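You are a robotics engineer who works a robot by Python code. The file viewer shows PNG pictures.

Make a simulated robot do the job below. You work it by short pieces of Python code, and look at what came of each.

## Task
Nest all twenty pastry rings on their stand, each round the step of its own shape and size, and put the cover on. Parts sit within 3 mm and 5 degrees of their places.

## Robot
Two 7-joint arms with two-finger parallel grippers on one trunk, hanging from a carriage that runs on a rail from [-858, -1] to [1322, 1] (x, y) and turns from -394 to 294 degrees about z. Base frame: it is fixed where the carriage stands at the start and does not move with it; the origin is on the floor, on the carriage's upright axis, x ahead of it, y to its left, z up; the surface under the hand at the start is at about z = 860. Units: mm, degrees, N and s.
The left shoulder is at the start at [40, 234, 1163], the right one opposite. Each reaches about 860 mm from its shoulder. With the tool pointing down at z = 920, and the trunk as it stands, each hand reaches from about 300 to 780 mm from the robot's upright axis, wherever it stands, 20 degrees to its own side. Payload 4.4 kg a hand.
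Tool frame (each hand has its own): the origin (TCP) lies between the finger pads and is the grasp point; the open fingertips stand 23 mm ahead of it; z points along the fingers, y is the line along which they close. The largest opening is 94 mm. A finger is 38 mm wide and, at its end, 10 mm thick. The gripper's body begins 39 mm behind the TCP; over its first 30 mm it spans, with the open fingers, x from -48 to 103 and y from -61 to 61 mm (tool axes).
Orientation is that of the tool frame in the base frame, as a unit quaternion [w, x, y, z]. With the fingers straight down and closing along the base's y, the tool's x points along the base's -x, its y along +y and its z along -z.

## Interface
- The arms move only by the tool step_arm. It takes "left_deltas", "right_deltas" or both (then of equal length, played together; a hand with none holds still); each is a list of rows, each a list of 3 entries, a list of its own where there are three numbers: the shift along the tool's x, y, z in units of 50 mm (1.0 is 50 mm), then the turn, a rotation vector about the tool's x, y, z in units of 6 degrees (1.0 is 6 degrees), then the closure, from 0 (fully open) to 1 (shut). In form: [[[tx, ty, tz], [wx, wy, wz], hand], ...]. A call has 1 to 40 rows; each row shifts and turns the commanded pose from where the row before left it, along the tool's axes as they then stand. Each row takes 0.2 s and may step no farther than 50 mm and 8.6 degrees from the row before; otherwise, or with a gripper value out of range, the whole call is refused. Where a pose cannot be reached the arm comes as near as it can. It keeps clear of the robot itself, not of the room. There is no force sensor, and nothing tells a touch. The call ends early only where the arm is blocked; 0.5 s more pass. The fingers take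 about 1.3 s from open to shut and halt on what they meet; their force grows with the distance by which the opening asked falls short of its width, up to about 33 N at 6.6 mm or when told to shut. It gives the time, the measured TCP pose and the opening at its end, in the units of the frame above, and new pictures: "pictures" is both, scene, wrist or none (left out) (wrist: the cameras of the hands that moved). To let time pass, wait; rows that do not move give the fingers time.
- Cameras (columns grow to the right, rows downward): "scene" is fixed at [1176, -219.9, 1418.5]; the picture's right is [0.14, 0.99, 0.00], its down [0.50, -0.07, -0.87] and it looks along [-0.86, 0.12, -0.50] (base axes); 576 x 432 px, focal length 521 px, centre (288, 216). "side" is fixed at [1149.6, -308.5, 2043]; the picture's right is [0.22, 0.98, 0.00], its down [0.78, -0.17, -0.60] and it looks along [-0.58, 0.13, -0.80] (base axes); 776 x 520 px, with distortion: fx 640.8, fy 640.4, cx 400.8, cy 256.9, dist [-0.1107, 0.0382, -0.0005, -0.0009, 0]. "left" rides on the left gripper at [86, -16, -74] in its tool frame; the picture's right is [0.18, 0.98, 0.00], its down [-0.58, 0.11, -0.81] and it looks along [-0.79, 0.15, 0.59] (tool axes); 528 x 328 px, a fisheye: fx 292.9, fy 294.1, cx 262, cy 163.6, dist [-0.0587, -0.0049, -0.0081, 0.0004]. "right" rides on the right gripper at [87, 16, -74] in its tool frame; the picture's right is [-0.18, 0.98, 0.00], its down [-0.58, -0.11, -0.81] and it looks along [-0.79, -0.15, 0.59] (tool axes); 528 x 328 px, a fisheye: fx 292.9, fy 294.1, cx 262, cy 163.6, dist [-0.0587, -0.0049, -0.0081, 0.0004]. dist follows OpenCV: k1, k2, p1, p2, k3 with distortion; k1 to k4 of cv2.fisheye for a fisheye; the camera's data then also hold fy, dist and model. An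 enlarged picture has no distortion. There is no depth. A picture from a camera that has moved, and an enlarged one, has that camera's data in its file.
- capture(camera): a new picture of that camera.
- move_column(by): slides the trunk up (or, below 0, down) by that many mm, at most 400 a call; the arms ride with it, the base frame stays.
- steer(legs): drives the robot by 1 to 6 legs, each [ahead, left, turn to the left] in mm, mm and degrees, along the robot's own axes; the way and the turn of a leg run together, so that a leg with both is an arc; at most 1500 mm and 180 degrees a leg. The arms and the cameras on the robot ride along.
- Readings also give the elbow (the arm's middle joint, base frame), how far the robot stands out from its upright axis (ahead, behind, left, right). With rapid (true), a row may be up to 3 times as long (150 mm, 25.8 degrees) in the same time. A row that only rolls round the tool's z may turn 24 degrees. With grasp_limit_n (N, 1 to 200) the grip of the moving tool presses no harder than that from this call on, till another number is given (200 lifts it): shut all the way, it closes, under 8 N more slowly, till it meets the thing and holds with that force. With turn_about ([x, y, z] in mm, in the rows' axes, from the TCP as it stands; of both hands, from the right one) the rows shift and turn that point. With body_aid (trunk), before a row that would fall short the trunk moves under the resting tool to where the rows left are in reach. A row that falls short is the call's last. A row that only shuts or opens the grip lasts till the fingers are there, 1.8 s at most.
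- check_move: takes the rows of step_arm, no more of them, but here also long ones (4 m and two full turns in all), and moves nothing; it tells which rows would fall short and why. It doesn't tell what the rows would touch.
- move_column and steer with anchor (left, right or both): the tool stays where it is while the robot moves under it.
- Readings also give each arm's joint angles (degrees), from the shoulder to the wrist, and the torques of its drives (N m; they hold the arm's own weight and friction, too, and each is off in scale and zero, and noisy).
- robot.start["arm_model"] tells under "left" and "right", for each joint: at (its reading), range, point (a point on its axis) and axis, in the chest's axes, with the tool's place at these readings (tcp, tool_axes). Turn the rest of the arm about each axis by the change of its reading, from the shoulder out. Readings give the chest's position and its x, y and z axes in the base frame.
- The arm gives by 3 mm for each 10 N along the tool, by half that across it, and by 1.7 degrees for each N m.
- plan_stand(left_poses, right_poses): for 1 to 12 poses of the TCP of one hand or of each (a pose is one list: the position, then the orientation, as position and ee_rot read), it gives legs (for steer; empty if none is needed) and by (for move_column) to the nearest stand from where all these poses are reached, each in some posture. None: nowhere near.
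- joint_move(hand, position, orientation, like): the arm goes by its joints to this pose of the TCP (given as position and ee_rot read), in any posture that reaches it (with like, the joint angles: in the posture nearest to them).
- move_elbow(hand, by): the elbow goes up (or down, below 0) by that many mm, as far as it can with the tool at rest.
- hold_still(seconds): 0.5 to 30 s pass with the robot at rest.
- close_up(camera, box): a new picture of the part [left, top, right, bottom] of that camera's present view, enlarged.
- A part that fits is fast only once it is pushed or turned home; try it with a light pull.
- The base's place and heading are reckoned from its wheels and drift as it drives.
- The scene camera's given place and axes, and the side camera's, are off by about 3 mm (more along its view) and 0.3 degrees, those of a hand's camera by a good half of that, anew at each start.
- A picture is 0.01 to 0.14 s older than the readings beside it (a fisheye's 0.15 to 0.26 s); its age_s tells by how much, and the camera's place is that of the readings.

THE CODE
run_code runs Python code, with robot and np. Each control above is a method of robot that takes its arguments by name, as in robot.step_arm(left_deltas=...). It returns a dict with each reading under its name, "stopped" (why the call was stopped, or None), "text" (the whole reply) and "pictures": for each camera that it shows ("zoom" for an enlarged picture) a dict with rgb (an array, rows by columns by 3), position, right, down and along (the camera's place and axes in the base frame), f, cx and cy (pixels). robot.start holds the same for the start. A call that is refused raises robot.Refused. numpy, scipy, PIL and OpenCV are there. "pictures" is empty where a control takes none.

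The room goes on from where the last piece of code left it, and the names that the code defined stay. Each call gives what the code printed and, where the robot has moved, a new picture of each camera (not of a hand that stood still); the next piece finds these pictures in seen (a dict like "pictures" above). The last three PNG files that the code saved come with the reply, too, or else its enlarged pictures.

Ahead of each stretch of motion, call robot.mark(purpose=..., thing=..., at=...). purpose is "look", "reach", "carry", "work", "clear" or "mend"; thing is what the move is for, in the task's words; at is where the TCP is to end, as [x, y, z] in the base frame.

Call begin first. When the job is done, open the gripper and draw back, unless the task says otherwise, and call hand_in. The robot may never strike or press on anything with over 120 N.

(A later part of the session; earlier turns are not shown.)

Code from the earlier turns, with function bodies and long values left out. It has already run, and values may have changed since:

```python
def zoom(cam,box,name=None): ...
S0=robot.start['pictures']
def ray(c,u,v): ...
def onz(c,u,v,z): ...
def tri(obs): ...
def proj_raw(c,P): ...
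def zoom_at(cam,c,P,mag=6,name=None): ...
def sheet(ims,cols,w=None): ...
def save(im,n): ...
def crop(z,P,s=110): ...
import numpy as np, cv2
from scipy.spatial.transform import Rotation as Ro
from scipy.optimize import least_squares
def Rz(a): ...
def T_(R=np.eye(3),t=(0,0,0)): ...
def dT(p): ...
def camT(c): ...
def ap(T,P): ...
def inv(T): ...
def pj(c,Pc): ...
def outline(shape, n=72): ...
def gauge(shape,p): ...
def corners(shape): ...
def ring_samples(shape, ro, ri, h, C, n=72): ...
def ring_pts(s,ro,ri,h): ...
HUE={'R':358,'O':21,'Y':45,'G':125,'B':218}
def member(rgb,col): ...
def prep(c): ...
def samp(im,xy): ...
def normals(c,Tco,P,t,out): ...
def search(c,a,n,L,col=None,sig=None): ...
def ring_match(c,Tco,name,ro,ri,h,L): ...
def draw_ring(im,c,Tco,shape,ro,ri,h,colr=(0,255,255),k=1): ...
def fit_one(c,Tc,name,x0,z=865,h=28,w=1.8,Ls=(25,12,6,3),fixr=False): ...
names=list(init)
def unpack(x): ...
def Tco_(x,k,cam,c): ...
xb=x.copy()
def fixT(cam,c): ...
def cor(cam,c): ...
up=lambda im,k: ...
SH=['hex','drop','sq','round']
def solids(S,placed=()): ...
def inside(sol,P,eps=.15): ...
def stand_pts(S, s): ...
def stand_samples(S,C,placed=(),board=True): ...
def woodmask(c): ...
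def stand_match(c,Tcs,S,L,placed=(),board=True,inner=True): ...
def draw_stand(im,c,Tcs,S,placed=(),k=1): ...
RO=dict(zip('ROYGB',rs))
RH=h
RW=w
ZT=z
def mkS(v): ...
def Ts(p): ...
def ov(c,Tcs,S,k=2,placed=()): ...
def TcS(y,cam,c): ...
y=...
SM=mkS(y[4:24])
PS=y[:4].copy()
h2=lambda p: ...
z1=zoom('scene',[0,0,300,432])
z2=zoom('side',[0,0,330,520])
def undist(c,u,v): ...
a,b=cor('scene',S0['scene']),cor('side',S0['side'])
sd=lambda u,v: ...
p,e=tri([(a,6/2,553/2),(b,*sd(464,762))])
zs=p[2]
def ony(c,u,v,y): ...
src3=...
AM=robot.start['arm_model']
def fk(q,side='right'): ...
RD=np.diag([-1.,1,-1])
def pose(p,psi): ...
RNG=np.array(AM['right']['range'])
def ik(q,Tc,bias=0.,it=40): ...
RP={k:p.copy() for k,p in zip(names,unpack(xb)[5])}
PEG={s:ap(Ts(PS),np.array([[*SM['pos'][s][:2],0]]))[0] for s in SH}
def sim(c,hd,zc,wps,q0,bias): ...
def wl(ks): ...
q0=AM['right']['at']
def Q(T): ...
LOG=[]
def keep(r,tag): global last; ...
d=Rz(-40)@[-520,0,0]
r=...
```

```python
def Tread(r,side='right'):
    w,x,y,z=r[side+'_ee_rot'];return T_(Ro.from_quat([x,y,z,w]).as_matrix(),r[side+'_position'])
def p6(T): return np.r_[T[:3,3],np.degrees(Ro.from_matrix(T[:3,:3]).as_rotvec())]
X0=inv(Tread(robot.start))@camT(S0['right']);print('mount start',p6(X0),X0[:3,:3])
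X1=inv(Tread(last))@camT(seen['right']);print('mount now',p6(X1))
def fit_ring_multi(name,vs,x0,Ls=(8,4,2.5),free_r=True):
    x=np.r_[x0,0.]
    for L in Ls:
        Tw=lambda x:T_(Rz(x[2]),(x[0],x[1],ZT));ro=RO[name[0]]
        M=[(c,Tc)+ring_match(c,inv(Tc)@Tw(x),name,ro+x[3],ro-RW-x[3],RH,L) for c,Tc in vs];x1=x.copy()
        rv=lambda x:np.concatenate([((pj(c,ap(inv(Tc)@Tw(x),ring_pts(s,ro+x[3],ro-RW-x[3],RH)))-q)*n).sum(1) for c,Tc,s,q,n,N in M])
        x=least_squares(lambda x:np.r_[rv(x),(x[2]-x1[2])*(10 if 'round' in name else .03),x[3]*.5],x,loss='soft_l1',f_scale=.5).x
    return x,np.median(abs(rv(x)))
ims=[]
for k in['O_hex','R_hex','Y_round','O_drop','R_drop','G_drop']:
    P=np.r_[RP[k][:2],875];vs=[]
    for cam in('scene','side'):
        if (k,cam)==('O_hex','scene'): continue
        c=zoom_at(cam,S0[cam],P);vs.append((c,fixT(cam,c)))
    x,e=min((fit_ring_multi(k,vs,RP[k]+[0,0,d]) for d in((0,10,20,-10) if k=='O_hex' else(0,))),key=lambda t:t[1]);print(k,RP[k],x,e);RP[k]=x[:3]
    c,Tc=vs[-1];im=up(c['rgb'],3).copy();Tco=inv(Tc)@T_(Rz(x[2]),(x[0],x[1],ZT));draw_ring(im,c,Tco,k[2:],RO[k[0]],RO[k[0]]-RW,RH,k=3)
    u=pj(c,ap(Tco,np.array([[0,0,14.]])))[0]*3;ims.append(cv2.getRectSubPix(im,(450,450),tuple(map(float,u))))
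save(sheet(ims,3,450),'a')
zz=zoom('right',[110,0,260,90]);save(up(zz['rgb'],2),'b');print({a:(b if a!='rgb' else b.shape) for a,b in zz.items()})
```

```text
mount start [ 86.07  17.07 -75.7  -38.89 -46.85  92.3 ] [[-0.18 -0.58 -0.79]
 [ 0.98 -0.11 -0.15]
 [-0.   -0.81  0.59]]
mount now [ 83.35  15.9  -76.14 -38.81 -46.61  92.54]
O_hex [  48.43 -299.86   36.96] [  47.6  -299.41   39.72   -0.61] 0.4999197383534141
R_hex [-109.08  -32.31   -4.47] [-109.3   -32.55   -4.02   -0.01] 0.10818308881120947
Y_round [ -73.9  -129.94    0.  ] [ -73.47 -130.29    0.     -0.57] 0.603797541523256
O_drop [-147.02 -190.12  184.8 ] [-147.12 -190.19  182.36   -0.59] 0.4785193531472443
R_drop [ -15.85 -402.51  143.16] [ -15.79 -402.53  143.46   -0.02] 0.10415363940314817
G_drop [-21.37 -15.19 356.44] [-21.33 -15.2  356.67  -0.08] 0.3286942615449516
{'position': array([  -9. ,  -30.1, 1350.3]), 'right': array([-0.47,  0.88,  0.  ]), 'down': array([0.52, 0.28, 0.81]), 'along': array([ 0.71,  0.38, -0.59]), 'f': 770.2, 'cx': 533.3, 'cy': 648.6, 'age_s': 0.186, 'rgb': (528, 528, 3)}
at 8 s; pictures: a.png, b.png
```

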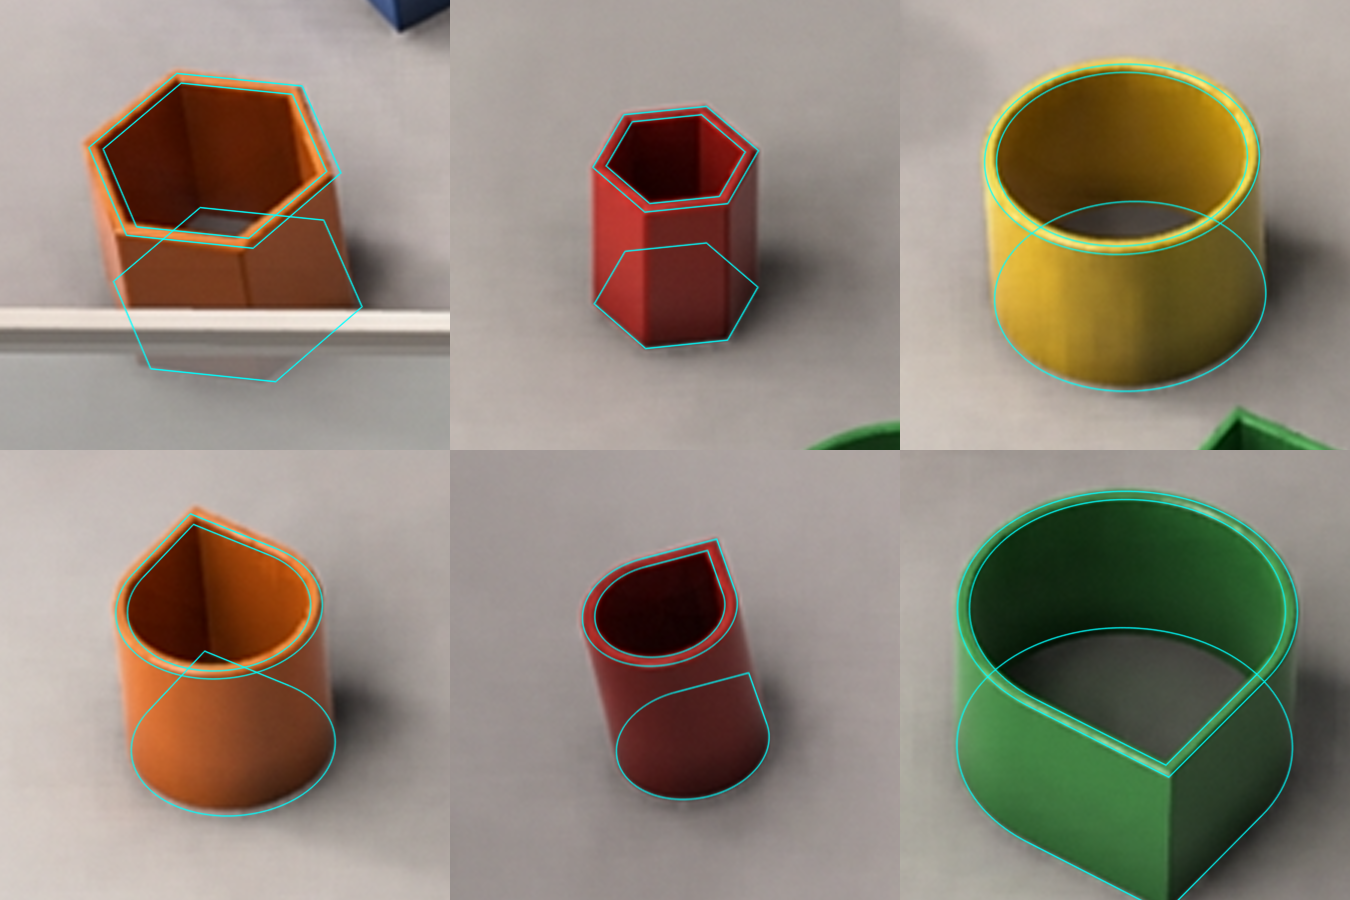

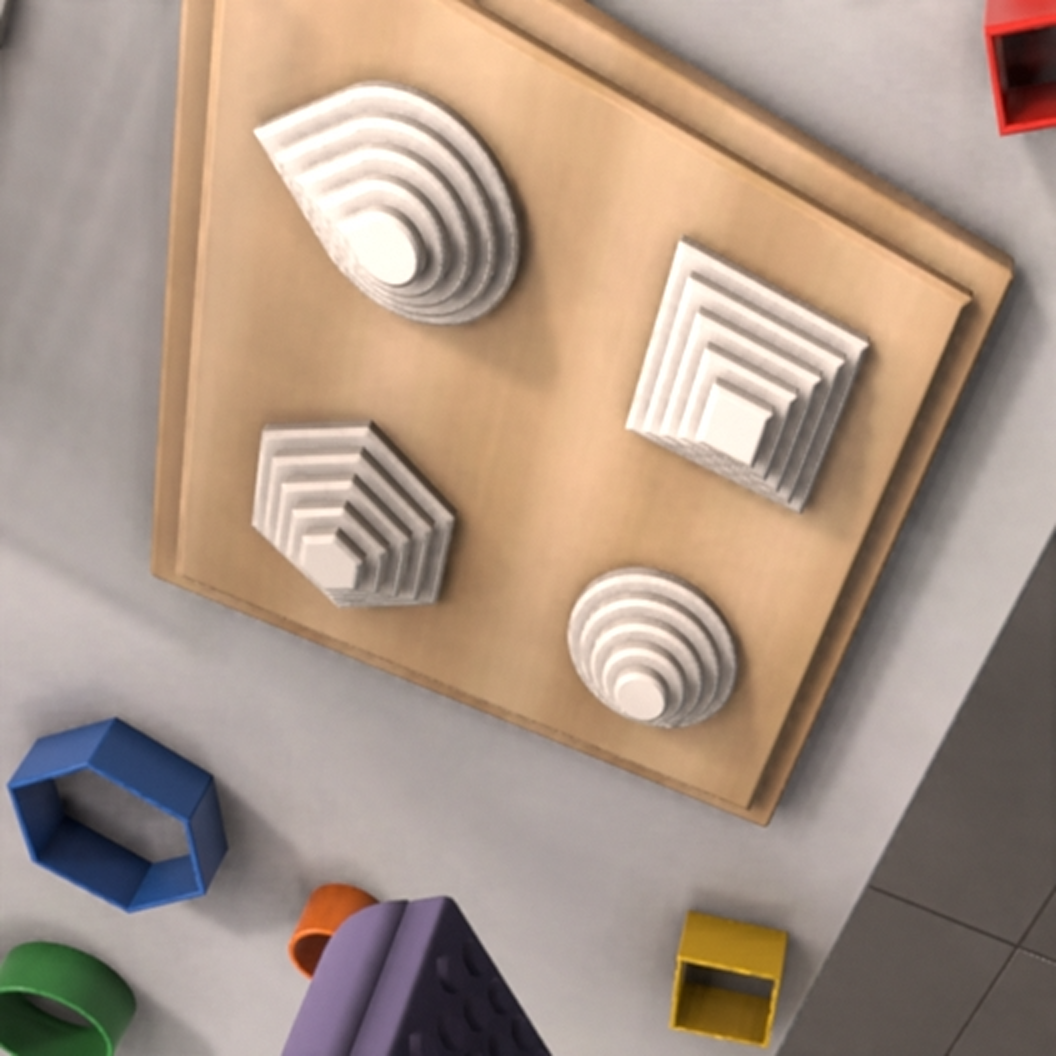

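```python
src4=r'''
CH={'R':(1,-.5,-.5),'O':(1,-.3,-.7),'Y':(.55,.45,-1),'G':(-.5,1,-.5),'B':(-.8,-.2,1)}
def feat(c,col):
    if 'f'+col not in c:
        im=prep(c);c['f'+col]=(im.min(2)-.6*im@np.array(CH[col],np.float32)).astype(np.float32)
    return c['f'+col]
def member(rgb,col):
    hsv=cv2.cvtColor(cv2.GaussianBlur(rgb,(0,0),.8).astype(np.float32)/255,cv2.COLOR_RGB2HSV)
    dh=abs((hsv[...,0]-HUE[col]+180)%360-180);w={'R':13,'O':11,'Y':11,'G':40,'B':20}[col]
    s0={'R':.40,'O':.55,'Y':.55,'G':.27,'B':.35}[col]
    return ((dh<w)&(hsv[...,1]>s0)).astype(np.float32)
def fingermask(c):
    if 'fing' not in c:
        hsv=cv2.cvtColor(cv2.GaussianBlur(c['rgb'],(0,0),1.2).astype(np.float32)/255,cv2.COLOR_RGB2HSV)
        m=(((hsv[...,0]>240)&(hsv[...,0]<320)&(hsv[...,1]>.13))|(hsv[...,2]<.06)).astype(np.uint8)
        c['fing']=cv2.dilate(cv2.morphologyEx(m,cv2.MORPH_OPEN,np.ones((5,5))),np.ones((7,7))).astype(np.float32)
    return c['fing']
def search(c,a,n,L,col=None,sig=None):
    im=prep(c);H,W=im.shape[:2];st=.5;s=np.arange(-L-4,L+4.01,st)
    xy=a[:,None]+s[None,:,None]*n[:,None];g=np.zeros(xy.shape[:2])
    if col in CH:
        pr=samp(feat(c,col),xy);g[:,1:-1]=np.maximum(pr[:,2:]-pr[:,:-2],0)
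    else:
        pr=samp(im,xy);g[:,1:-1]=np.linalg.norm(pr[:,2:]-pr[:,:-2],axis=2)
    sc=g.copy()
    if col:
        if 'm'+col not in c: c['m'+col]=member(c['rgb'],col)
        m=samp(c['m'+col],xy);d=np.zeros_like(m);k=7
        d[:,k:-k]=m[:,:-2*k]-m[:,2*k:];sc=g*(d>.6)
    sc=sc*np.exp(-.5*(s/(sig or L))**2);sc[:,:8]=0;sc[:,-8:]=0
    i=sc.argmax(1);r=np.arange(len(a));ok=sc[r,i]>(2.5 if col else 1.5)
    i=np.clip(i,3,len(s)-4)
    for _ in range(2): i=np.clip(i+np.argmax(np.c_[g[r,i-1],g[r,i],g[r,i+1]],1)-1,3,len(s)-4)
    den=g[r,i-2]-2*g[r,i]+g[r,i+2];off=np.clip(np.where(den<-1e-6,(g[r,i-2]-g[r,i+2])/np.minimum(den,-1e-6),0),-1,1)
    q=a+(s[i]+off*st)[:,None]*n
    ok&=(q[:,0]>4)&(q[:,0]<W-5)&(q[:,1]>4)&(q[:,1]<H-5)
    ok&=samp(fingermask(c),q[None])[0]<.1
    return q,ok
def TW(k): return T_(Rz(RP[k][2]),(RP[k][0],RP[k][1],ZT))
def rdim(k): return RO[k[0]],RO[k[0]]-RW,RH
def locate(cs,Twc,rings=(),placed=(),Ls=(12,7,4,2.5),sig=(6,6,6,1,1,1),stand=True,Tws=None):
    # camera pose in the world from the stand and rings that lie on the table
    Tws=Ts(PS) if Tws is None else Tws;x=np.zeros(6)
    def Tc(x): return T_(Ro.from_rotvec(np.radians(x[3:])).as_matrix()@Twc[:3,:3],Twc[:3,3]+x[:3])
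    for L in Ls:
        Ti=inv(Tc(x));E=[]
        for c in cs:
            if stand:
                s,q,n,N=stand_match(c,Ti@Tws,SM,L,placed,inner=L<5)
                if len(s): E.append((c,ap(Tws,stand_pts(SM,s)),q,n))
            for k in rings:
                if (Ti@TW(k))[2,3]<50: continue
                s,q,n,N=ring_match(c,Ti@TW(k),k,*rdim(k),L)
                if len(s)>8: E.append((c,ap(TW(k),ring_pts(s,*rdim(k))),q,n))
        rv=lambda x:np.concatenate([((pj(c,ap(inv(Tc(x)),P))-q)*n).sum(1) for c,P,q,n in E])
        o=least_squares(lambda x:np.r_[rv(x),x/np.array(sig)],x,loss='soft_l1',f_scale=max(.5,L/5));x=o.x
    r=rv(x);return Tc(x),len(r),np.median(abs(r)),np.sqrt(np.diag(np.linalg.inv(o.jac.T@o.jac)))
'''
open('vis4.py','w').write(src4);exec(src4)
z2=zoom('right',[50,30,160,130]);z3=zoom('right',[170,0,300,50])
HV0=[zz,z2,z3]
Tw0=camT(zz).copy();Tw0[2,3]+=1.7
Twc,n,e,sd_=locate(HV0,Tw0,rings=names,Ls=(30,20,12,7,4,2.5,2))
print(n,e,sd_);print(Twc[:3,3]-camT(zz)[:3,3],p6(Twc@inv(camT(zz)))[3:])
def ovw(c,Twc,k=2,rings=(),placed=(),held=None):
    im=up(c['rgb'],k).copy();Ti=inv(Twc);draw_stand(im,c,Ti@Ts(PS),SM,placed,k)
    for r in rings:
        if (Ti@TW(r))[2,3]>60: draw_ring(im,c,Ti@TW(r),r[2:],*rdim(r),k=k)
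    if held: draw_ring(im,c,held[1],held[0][2:],*rdim(held[0]),k=k)
    return im
save(ovw(zz,Twc,rings=names),'a');save(ovw(z3,Twc,rings=names),'b')
```

```text
2142 0.3744112079212192 [0.17 0.26 0.31 0.03 0.03 0.01]
[-5.36 -4.09  2.79] [ 0.22 -0.03  0.38]
at 8 s; pictures: a.png, b.png
```

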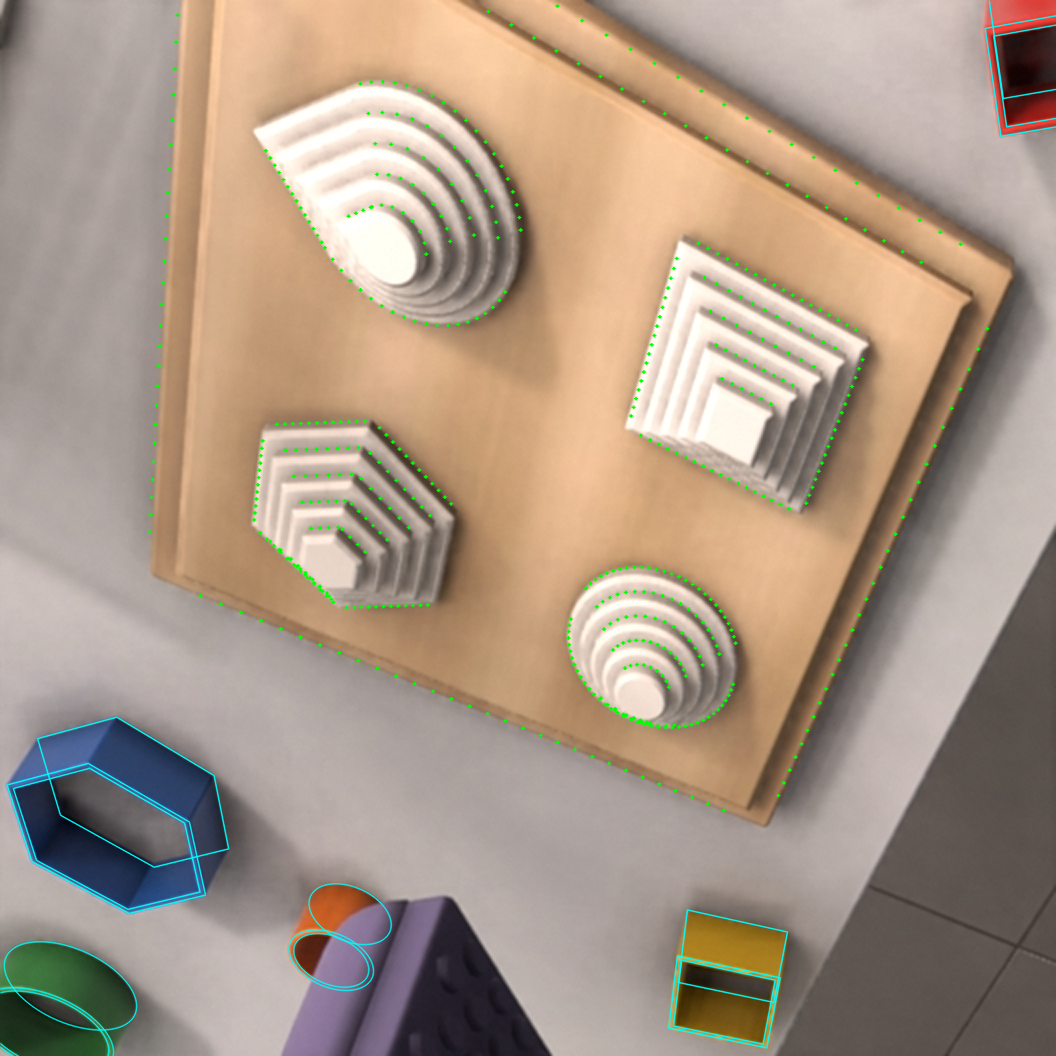

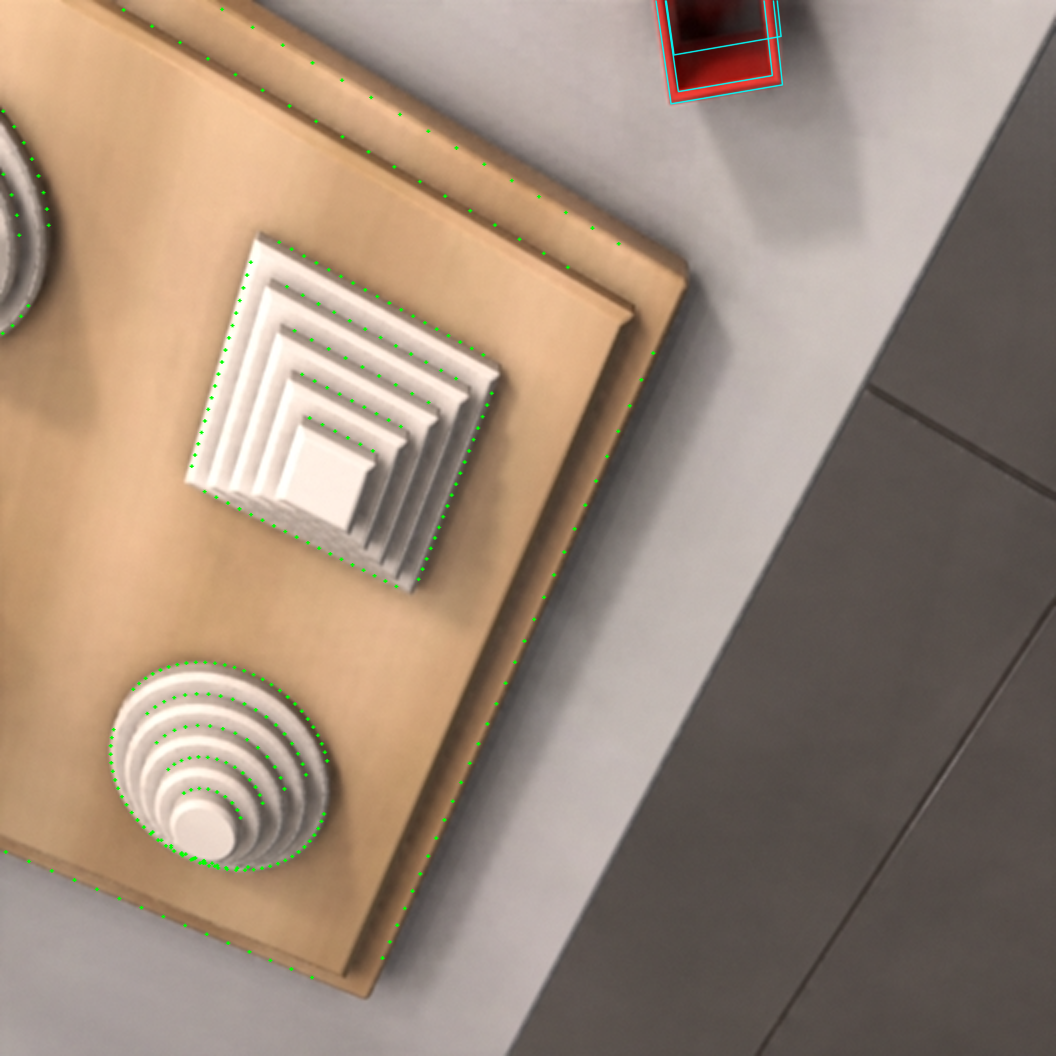

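```python
# joint refit of the stand with the hand views and fresh, unobstructed fixed views
sv2=[('scene',zoom_at('scene',S0['scene'],PEG[k]+[0,0,10])) for k in SH]+[('side',zoom_at('side',S0['side'],PEG[k]+[0,0,10])) for k in('hex','sq')]+[('scene',zoom('scene',[230,165,370,270])),('side',zoom('side',[355,185,490,290]))]+[('hand',zz),('hand',z3)]
y=np.r_[y[:27],np.zeros(6)];y00=y.copy();Twc0=Twc.copy()
def TcS(y,cam,c):
    if cam=='hand': return inv(Twc0@dT(y[27:33]))@Ts(y[:4])
    Tc=fixT(cam,c).copy()
    if cam=='side': Tc[:3,3]+=y[24:27]
    return inv(Tc)@Ts(y[:4])
for L in(4,3,2,2):
    M=[(cam,c)+stand_match(c,TcS(y,cam,c),mkS(y[4:24]),L) for cam,c in sv2]
    def rv(y,m):
        cam,c,s,q,n,N=m;return ((pj(c,ap(TcS(y,cam,c),stand_pts(mkS(y[4:24]),s)))-q)*n).sum(1)
    wp=np.full(33,.2);wp[24:27]=3;wp[23]=10;wp[27:30]=2;wp[30:]=10
    y=least_squares(lambda y:np.concatenate([rv(y,m) for m in M]+[(y-y00)*wp]),y,loss='soft_l1',f_scale=.5,max_nfev=12).x
print(y)
for m in M:
    r=rv(y,m);print(m[0],len(r),m[5],[ '%d:%.2f/%.2f'%(t,np.median(r[m[2][:,10]==t]),np.median(abs(r[m[2][:,10]==t]))) for t in range(4) if (m[2][:,10]==t).any()])
SM=mkS(y[4:24]);PS=y[:4].copy();PEG={s:ap(Ts(PS),np.array([[*SM['pos'][s][:2],0]]))[0] for s in SH};print(PEG)
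src5=r'''
def psi_of(T): return np.degrees(np.arctan2(-T[1,0],-T[0,0]))
def wrap(a,m=360): return (a+m/2)%m-m/2
def ease(t,a,b,r=None):
    # 0..1 between a and b with soft ends
    if b<=a: return (t>=b)*1.
    r=min(r or 3,(b-a)/2);u=np.clip(t-a,0,b-a);D=b-a;v=1/(D-r)
    f=lambda u:v*(u/2-r/(2*np.pi)*np.sin(np.pi*u/r))
    return np.where(u<r,f(u),np.where(u>D-r,1-f(D-u),v*(u-r/2)))
def nrows(d,v,r=3): 
    d=abs(d);return 0 if d<1e-6 else (d/v+r if d/v>r else max(2*np.sqrt(d/v*r),1.5))
def arc(p0,a0,p1,a1,ztop,lead=.75,tail=.75,vz=26,vxy=42,vdown=None,rz=2.5):
    # rise, swing over, sink; the three overlap. lead/tail: share of the rise/sink done alone
    p0,p1=np.array(p0,float),np.array(p1,float);ztop=max(ztop,p0[2],p1[2])
    nu=nrows(ztop-p0[2],vz,rz);nd=nrows(ztop-p1[2],vdown or vz,rz)
    nh=max(nrows(np.linalg.norm((p1-p0)[:2]),vxy),nrows(a1-a0,8.0,2))
    h0=nu*lead;d0=max(h0+nh-nd*(1-tail),nu);h1=max(h0+nh,d0+nd*(1-tail));end=max(d0+nd,h1);n=int(np.ceil(end));t=np.arange(1,n+1)*end/n
    s=ease(t,h0,h1,3);sa=ease(t,h0,h1,2)
    z=p0[2]+(ztop-p0[2])*ease(t,0,nu,rz)+(p1[2]-ztop)*ease(t,d0,d0+nd,rz)
    return np.c_[p0[0]+(p1[0]-p0[0])*s,p0[1]+(p1[1]-p0[1])*s,z,a0+(a1-a0)*sa]
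def rows_for(path,ws):
    # path in the world; returns rows and the commanded pose they end in
    T=CMD.copy();rows=[];Gi=inv(G);n=len(path)
    tilt=p6(inv(pose(T[:3,3],psi_of(T)))@T)[3:]
    for i,(p,w) in enumerate(zip(path,ws)):
        Tn=Gi@pose(p[:3],p[3])@dT(np.r_[0,0,0,tilt*max(0,1-(i+1)/min(n,6))]);d=p6(inv(T)@Tn)
        assert np.linalg.norm(d[:3])<49.9 and np.linalg.norm(d[3:])<8.55,(i,d)
        rows.append([[float(v) for v in d[:3]/50],[float(v) for v in d[3:]/6],float(np.clip(1-w/94,0,1))]);T=Tn
    return rows,T
def here():
    T=G@CMD;return T[:3,3].copy(),(psi_of(T)+120)%360-120
def prism(T,shape,r,z0,z1):
    p=np.r_[outline(shape,48)[0],corners(shape)[::max(1,len(corners(shape))//6)]]*r
    return np.concatenate([ap(T,np.c_[p,np.full(len(p),z)]) for z in np.linspace(z0,z1,4)])
def seat(k):
    x,y,a=SM['pos'][k[2:]];return Ts(PS)@T_(Rz(a),(x,y,(4-'ROYGB'.index(k[0]))*SM['sh']))
def obstacles(skip=()):
    o={}
    for k in names:
        if k not in skip: o[k]=prism(seat(k) if k in PLACED else TW(k),k[2:],RO[k[0]],0,RH)
    for i,(sh,T,r,z0,z1,ch) in enumerate(solids(SM)):
        nm='peg_'+sh if i<20 else 'board'
        if nm not in skip: o[nm]=np.r_[o.get(nm,np.zeros((0,3))),prism(Ts(PS)@T,sh,r,z0,z1)]
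    if 'cover' not in skip:
        g=np.linspace(-98.6,98.6,34);u,v=np.meshgrid(g,g);e=(abs(u)>98)|(abs(v)>98)
        o['cover']=ap(TCOV,np.concatenate([np.c_[u.ravel(),v.ravel(),np.full(u.size,68.8)]]+[np.c_[u[e],v[e],np.full(e.sum(),z)] for z in(10,25,40,55)]))
        o['knob']=prism(TCOV,'round',15.2,69,94.2)
    g=np.arange(-600,610,10.);o['sill']=np.r_[np.c_[g,g*0-490,g*0+1030],np.c_[g,g*0-490,g*0+995],np.c_[g,g*0-525,g*0+930]]
    return o
def boxd(P,lo,hi): return np.linalg.norm(np.maximum(np.maximum(np.array(lo)-P,P-np.array(hi)),0),axis=1)
def clearance(path,ws,skip=(),held=None,top=4):
    o=obstacles(skip);p0,a0=here();full=np.r_[[[*p0,a0]],path];ws=np.r_[ws[0],ws];out={}
    for t in np.arange(1,len(full)*2-1)/2:
        i=int(t);j=min(i+1,len(full)-1);p=full[i]+(full[j]-full[i])*(t-i);w=ws[j]/2;Ti=inv(pose(p[:3],p[3]))
        for k,P in o.items():
            if np.linalg.norm(P[:,:2]-p[:2],axis=1).min()>150: continue
            q=ap(Ti,P);qa=np.c_[q[:,0],abs(q[:,1]),q[:,2]]
            d={'tip':boxd(qa,(-19,w,0),(19,w+11,23)),'finger':boxd(qa,(-20,w,-26),(20,w+15,3)),'knuckle':boxd(qa,(-26,w,-55),(26,w+20,-26)),'rail':boxd(qa,(-33,0,-125),(33,62,-39)),'box':boxd(qa,(-48,0,-90),(0,22,-39)),'cam':boxd(qa,(0,0,-120),(103,45,-39)),'wrist':boxd(qa,(-60,0,-220),(60,60,-110))}
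            if held: d['ring']=np.hypot(np.maximum(gauge(held[0][2:],ap(inv(held[1]),q))-RO[held[0][0]],0),np.maximum(np.maximum(q[:,2]-held[1][2,3],held[1][2,3]-RH-q[:,2]),0))
            b=min(d,key=lambda a:d[a].min());v=d[b].min()
            if v<out.get(k,(1e9,))[0]: out[k]=(round(float(v),1),b,float(t))
    return sorted(out.items(),key=lambda a:a[1][0])[:top]
def run(path,ws,tag,check=True,**kw):
    global CMD,WID
    rows,T=rows_for(path,ws)
    if check:
        c=robot.check_move(right_deltas=rows)['text']
        if not OKTXT(c): print('CHECK',c);raise RuntimeError('check_move')
    r=robot.step_arm(right_deltas=rows,**kw);CMD=T;WID=ws[-1];keep(r,tag)
    e=p6(inv(pose(CMD[:3,3],psi_of(CMD)))@Tread(r));print('   reading-cmd (base)',Tread(r)[:3,3]-CMD[:3,3],'rot(tool)',e[3:],'rows',len(rows))
    if r['stopped']: print(r['text']);raise RuntimeError('stopped')
    return r
'''
open('mot.py','w').write(src5);exec(src5)
TCOV=T_(Rz(-12.97),(214.2,-309.7,ZT));PLACED=[];WID=94.
Tc0=fixT('right',S0['right']);Tt0=pose([468.4,-358.3,1107.7],0)
X=inv(Tt0)@Tc0;print('X',p6(X))
Twc=Twc0@dT(y[27:33]);Tt=Twc@inv(X);print('tool in world',Tt[:3,3],psi_of(Tt),p6(inv(pose(Tt[:3,3],psi_of(Tt)))@Tt)[3:],'reading',last['right_position'],psi_of(Tread(last)))
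CMD=pose([66.3,9.3,1275.0],38.5)
G=pose([*Tt[:2,3],1276.7],38.5+.2)@inv(CMD);print('G',p6(G))
p0,a0=here();path=arc(p0,a0,[*RP['R_sq'][:2],ZT+62+7],RP['R_sq'][2],0,vdown=44,tail=.3)
ws=94+(40-94)*ease(np.arange(1,len(path)+1),0,8)
print(path,clearance(path,ws));print(robot.check_move(right_deltas=rows_for(path,ws)[0]))
```

```text
[248.56 -65.46 882.53   0.08  46.51 -45.3   29.96 -45.95 -43.51 -89.87 -45.92  46.86  -0.1   46.51  46.61   8.05   4.6    6.02   0.52  93.76   7.5    2.
 102.76  14.    -0.54   0.04   0.27   0.2    2.8    0.65   0.33  -0.08   0.27]
scene 499 534 ['0:0.03/0.12', '1:-0.02/0.25', '3:0.21/0.36']
scene 405 434 ['0:0.05/0.13', '1:-0.04/0.24']
scene 426 462 ['0:-0.01/0.15', '1:-0.05/0.33', '2:0.10/0.10']
scene 415 440 ['0:0.01/0.17', '1:-0.05/0.34', '2:0.10/0.12', '3:0.17/0.32']
side 636 661 ['0:-0.07/0.21', '1:-0.05/0.49', '2:0.12/0.14', '3:-0.16/0.25']
side 559 588 ['0:-0.18/0.28', '1:0.01/0.47', '2:0.16/0.17']
scene 580 612 ['0:0.14/0.19', '1:-0.06/0.26', '2:0.17/0.29', '3:0.18/0.28']
side 685 702 ['0:0.16/0.26', '1:-0.13/0.44', '2:0.03/0.16', '3:-0.05/0.16']
hand 594 594 ['0:-0.22/0.45', '1:0.12/0.63', '2:-0.03/0.36', '3:-0.28/0.29']
hand 334 337 ['0:-0.02/0.23', '1:-0.15/0.60', '2:-0.46/0.46', '3:0.03/0.30']
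{'hex': array([ 295.13, -110.7 ,  882.53]), 'drop': array([ 202.66, -109.03,  882.53]), 'sq': array([202.58, -18.66, 882.53]), 'round': array([295.01, -18.79, 882.53])}
X [ 89.83  13.6  -74.36 -39.16 -46.5   92.17]
tool in world [  66.     11.95 1280.15] 38.29100684776498 [-0.16  0.26  0.  ] reading [66.3, 9.3, 1274.3] 38.53691956692295
G [-0.27  2.41  1.7   0.    0.    0.2 ]
[[  66.6    12.1  1272.19   38.63]
 [  70.12   13.01 1247.48   38.27]
 [  76.88   14.77 1207.33   37.82]
 [  84.6    16.77 1165.87   37.37]
 [  92.26   18.76 1124.42   36.92]
 [  98.21   20.3  1082.96   36.47]
 [ 100.68   20.94 1041.5    36.2 ]
 [ 100.89   21.   1000.04   36.17]
 [ 100.89   21.    959.9    36.17]
 [ 100.89   21.    935.19   36.17]
 [ 100.89   21.    930.67   36.17]] [('R_sq', (20.8, 'tip', 11.0)), ('board', (33.0, 'tip', 11.0)), ('R_round', (42.7, 'tip', 11.0)), ('peg_sq', (45.8, 'tip', 11.0))]
{'stopped': None, 'text': 'every row is in reach', 'every row is in reach': '', 'pictures': {}}
at 8 s; pictures: scene, side, 102_zoom.png, 103_zoom.png, 104_zoom.png
```

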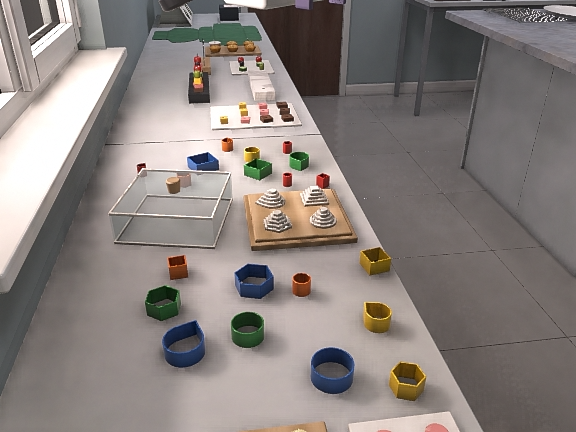

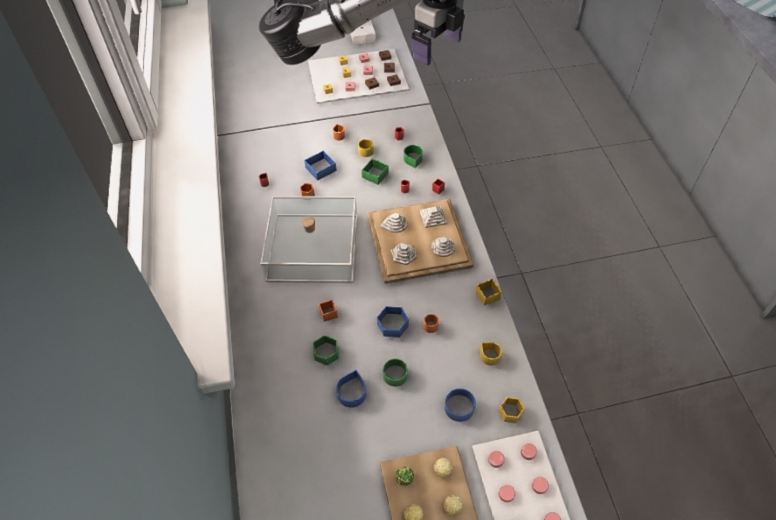

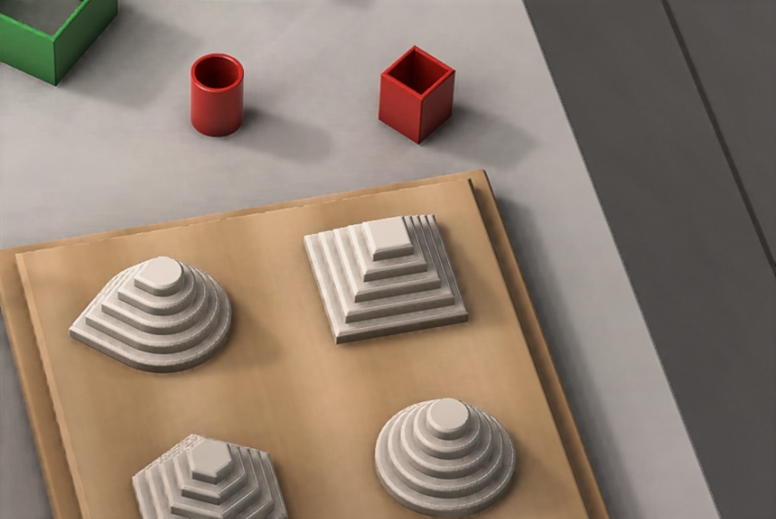

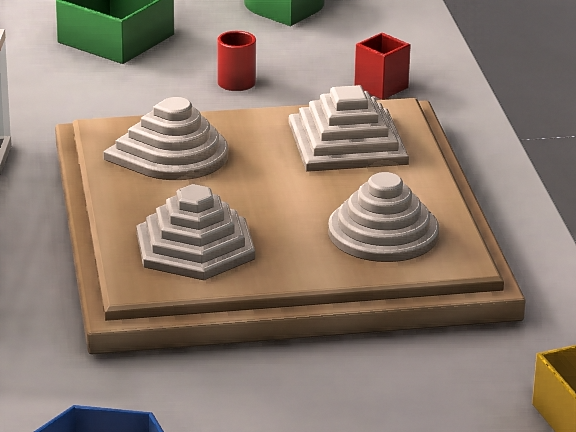

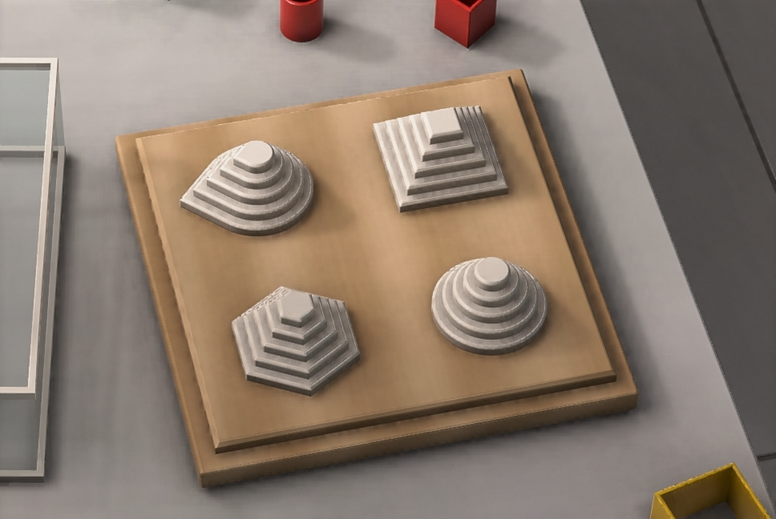

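```python
OKTXT=lambda c:c.strip()=='every row is in reach'
src6=r'''
def hcam():
    c=dict(S0['right']);c.update(position=np.zeros(3),right=np.array([1.,0,0]),down=np.array([0,1.,0]),along=np.array([0,0,1.]));return c
HC=hcam()
def shot(Pc,pad=6,minw=56):
    # enlarged hand picture round the points Pc (camera axes)
    u=proj_raw(HC,Pc);l,t=u.min(0)-pad;r,b=u.max(0)+pad
    l,t,r,b=max(l,0),max(t,0),min(r,528),min(b,328)
    if r-l<8 or b<4: return None
    if r-l<minw: m=(l+r)/2;l,r=max(m-minw/2,0),min(m+minw/2,528)
    if b-t<20: b=t+20
    return zoom('right',[int(l),int(t),int(np.ceil(r)),int(np.ceil(b))])
def cam_guess(): return G@CMD@X
def fit_free(cs,Tco,name,Ls=(14,8,4,2.5),sig=(3,3,3,2,2,3),bias=False):
    # pose of one ring in the camera's axes
    x=np.zeros(7);ro,ri,h=rdim(name);sig=np.r_[sig,.3 if bias else .01].astype(float)
    if 'round' in name: sig[5]=.01
    for L in Ls:
        M=[(c,)+ring_match(c,Tco@dT(x),name,ro,ri,h,L) for c in cs];M=[m for m in M if len(m[1])]
        rv=lambda x:np.concatenate([((pj(c,ap(Tco@dT(x),ring_pts(s,ro,ri,h)))-q)*n).sum(1)+x[6] for c,s,q,n,N in M])
        o=least_squares(lambda x:np.r_[rv(x),x/sig],x,loss='soft_l1',f_scale=max(.5,L/5));x=o.x
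    r=rv(x);return Tco@dT(x),len(r),np.median(abs(r)),np.sqrt(np.diag(np.linalg.inv(o.jac.T@o.jac)))[:6]
'''
open('vis6.py','w').write(src6);exec(src6)
robot.mark(purpose='reach',thing='smallest square pastry ring',at=[101,19,890])
r=run(path,ws,'pre R_sq')
Tg=cam_guess()
c1=shot(ap(inv(Tg),prism(TW('R_sq'),'sq',16,0,RH)));c2=shot(ap(inv(Tg),prism(Ts(PS),'sq',60,0,30)))
save(ovw(c1,Tg,rings=names),'a');save(ovw(c2,Tg,rings=names),'b');print(c1['f'],c2['f'])
```

```text
pre R_sq t=10.6 stop: None [102.5, 18.5, 929.9] [-0.001, -0.311, 0.951, 0.002] w 40.2 q [ 53  56 -77  90  70 -73  37] el [-16.2, -268.8, 1196.5]
   reading-cmd (base) [1.28 0.27 0.93] rot(tool) [-0.25  0.04 -0.24] rows 11
1380.7 479.7
at 11 s; pictures: scene, right, side, a.png, b.png
```

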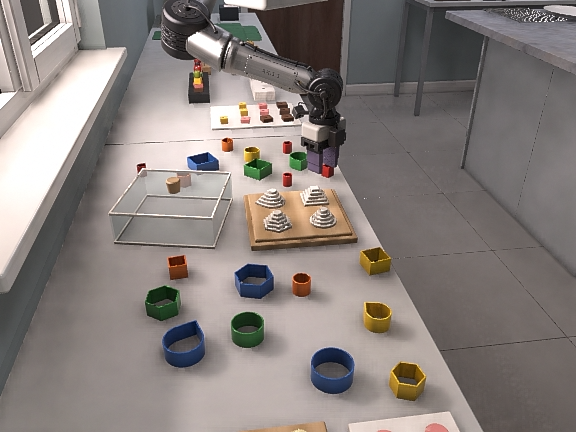

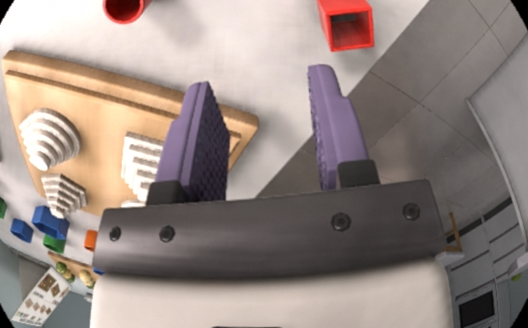

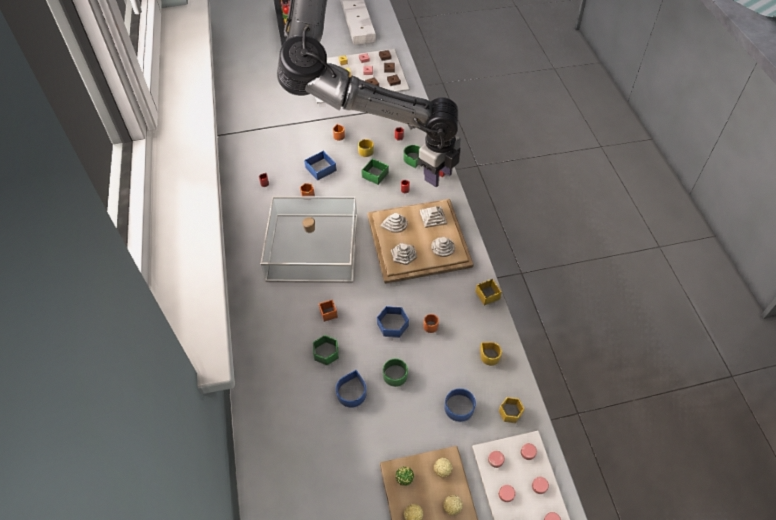

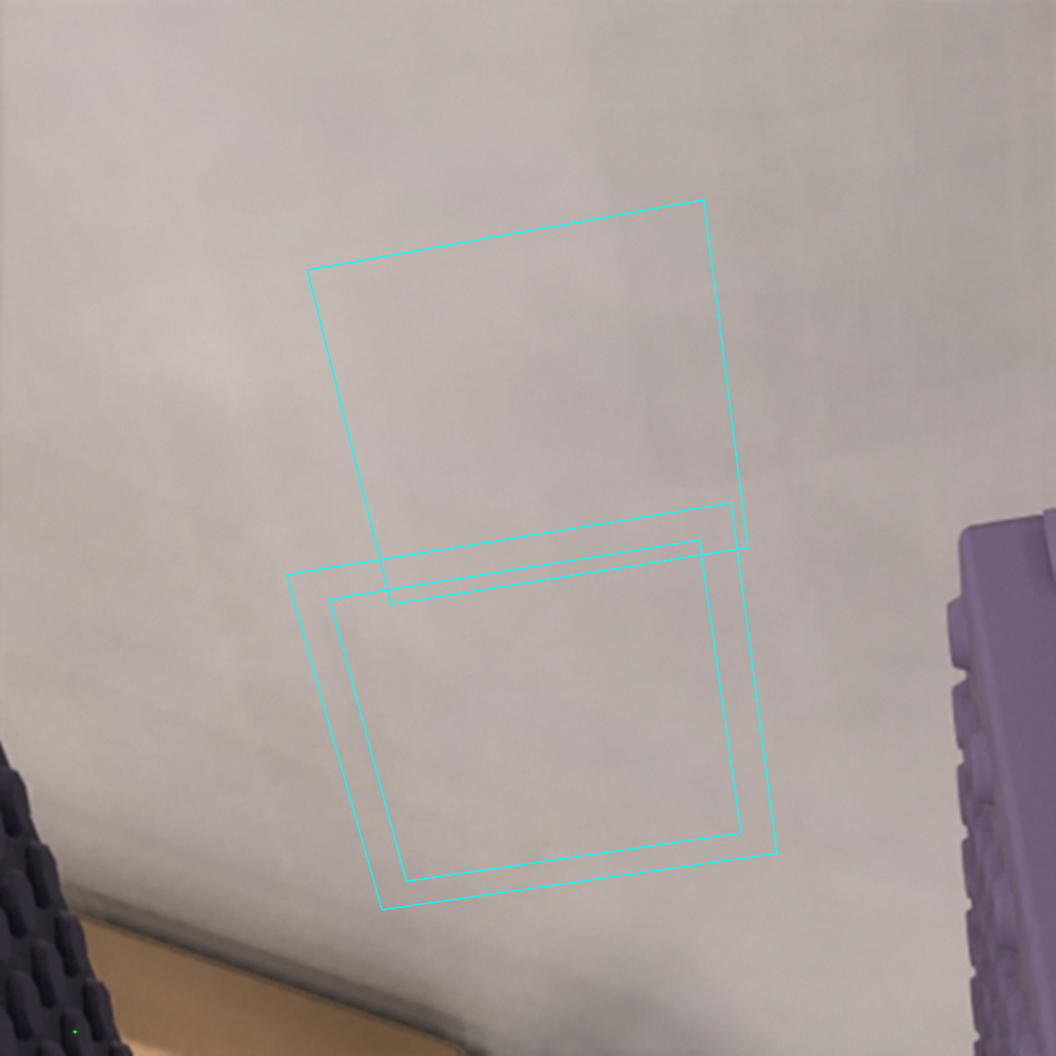

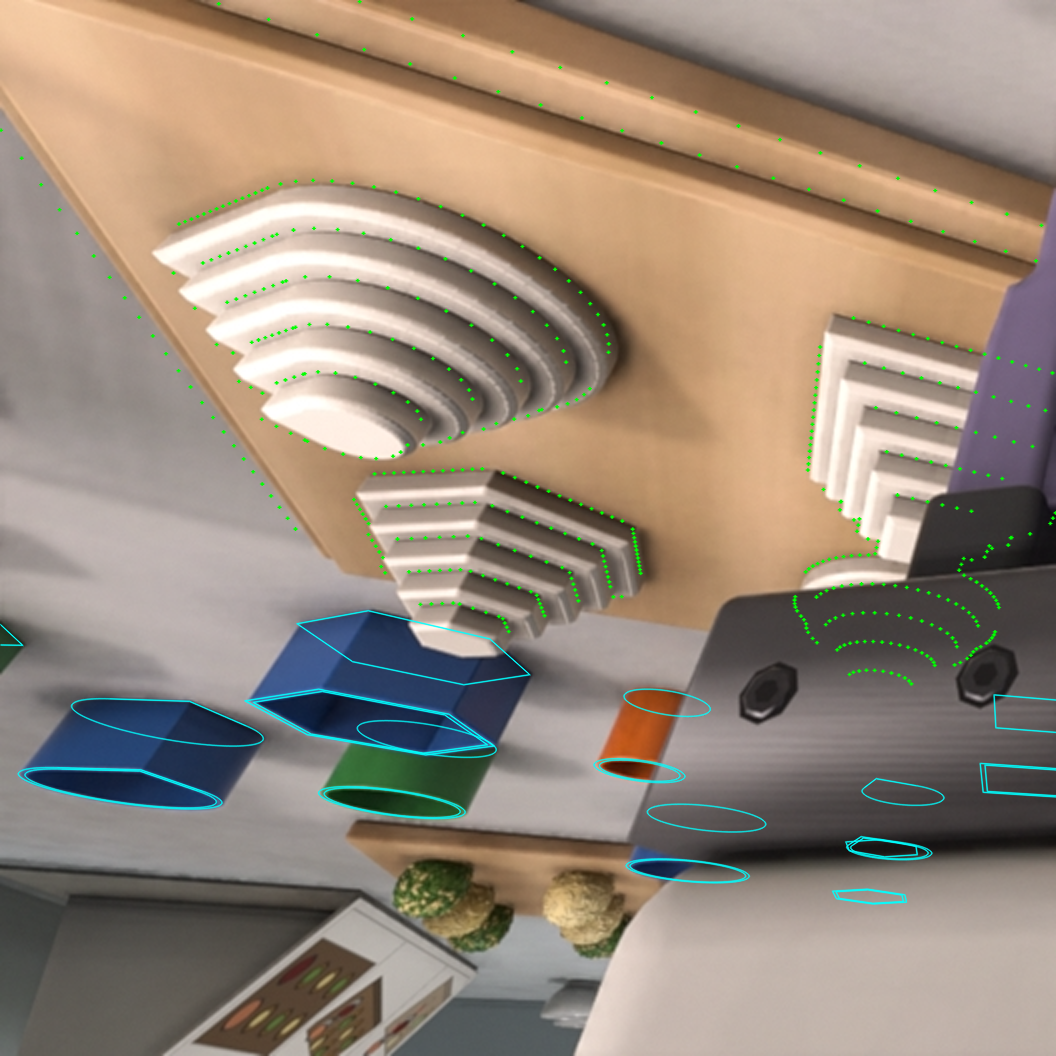

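```python
c3=zoom('right',[305,0,390,60])
Tg=cam_guess()
Twc,n,e,sd_=locate([c2],Tg,rings=['B_hex','B_drop','G_round','O_round'],Ls=(7,4,2.5,2),sig=(2,2,2,.3,.3,.3))
print(n,e,sd_,Twc[:3,3]-Tg[:3,3],p6(Twc@inv(Tg))[3:])
m=member(c3['rgb'],'R');v_,u_=np.nonzero(m);cc=dict(c3,position=Twc[:3,3],right=Twc[:3,0],down=Twc[:3,1],along=Twc[:3,2])
p=onz(cc,u_.mean(),v_.mean(),ZT+15);print(p)
x,e=min((fit_ring_multi('R_sq',[(c3,Twc)],[p[0],p[1],a],Ls=(30,15,8,4,2.5)) for a in(20,35,50)),key=lambda t:t[1]);print(x,e)
old=RP['R_sq'].copy();RP['R_sq']=x[:3];save(ovw(c3,Twc,rings=['R_sq']),'a')
def survey(ks=None,cams_=('side','scene'),show=True):
    # are the loose rings where the map has them?
    out={}
    for cam in cams_:
        c=robot.capture(camera=cam)['pictures'][cam];cc=dict(cor(cam,c));im=up(c['rgb'],2).copy()
        for k in ks or [n for n in names if n not in PLACED]:
            P=prism(TW(k),k[2:],RO[k[0]],0,RH);u=proj_raw(cc,P)
            hull=cv2.convexHull(np.round((u+.5)*2-.5).astype(np.int32));cv2.polylines(im,[hull],True,(0,255,255),1,cv2.LINE_AA)
        out[cam]=im
    return out
o=survey();save(o['side'][200:900,440:1140],'b');save(o['scene'][230:840,220:900],'c')
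print(last['text'])
```

```text
637 0.39332315746895413 [0.17 0.16 0.2  0.05 0.03 0.02] [-2.01 -0.9   1.75] [0.09 0.07 0.08]
[ 51.47  41.45 876.67]
[52.91 41.07 40.39 -0.01] 0.16111292803583926
time: 10.6
left_position: [-167.3, 272.3, 1276.2]
left_ee_rot: [0.0, -0.328, 0.945, 0.0]
left_gripper_width: 94.0
left_joint angles: [82.7, 12.1, -64.0, 102.9, 88.1, -115.4, 88.7]
left_joint torques: [22.37, -1.27, 10.57, -0.46, 0.03, -0.45, -0.11]
left_elbow: [-381.7, 482.8, 1297.4]
right_position: [102.5, 18.5, 929.9]
right_ee_rot: [-0.001, -0.311, 0.951, 0.002]
right_gripper_width: 40.2
right_joint angles: [53.3, 56.0, -76.7, 90.2, 69.7, -72.7, 37.2]
right_joint torques: [15.57, 8.96, 8.01, 2.24, 0.07, -0.18, 0.04]
right_elbow: [-16.2, -268.8, 1196.5]
right joints allow a turn about the tool's z of: [140.0, -210.0]
trunk travel left (down, up): [-470.0, 300.0]
robot x, y, heading: [-524.1, 2.1, 38.2]
stands out: [555.0, 94.0, 353.0, 603.0]
chest position: [-523.4, -0.3, 1333.3]
chest axes: [[0.7828, 0.6222, 0.0], [-0.6222, 0.7828, 0.0], [0.0, 0.0, 1.0]]
at 11 s; pictures: a.png, b.png, c.png
```

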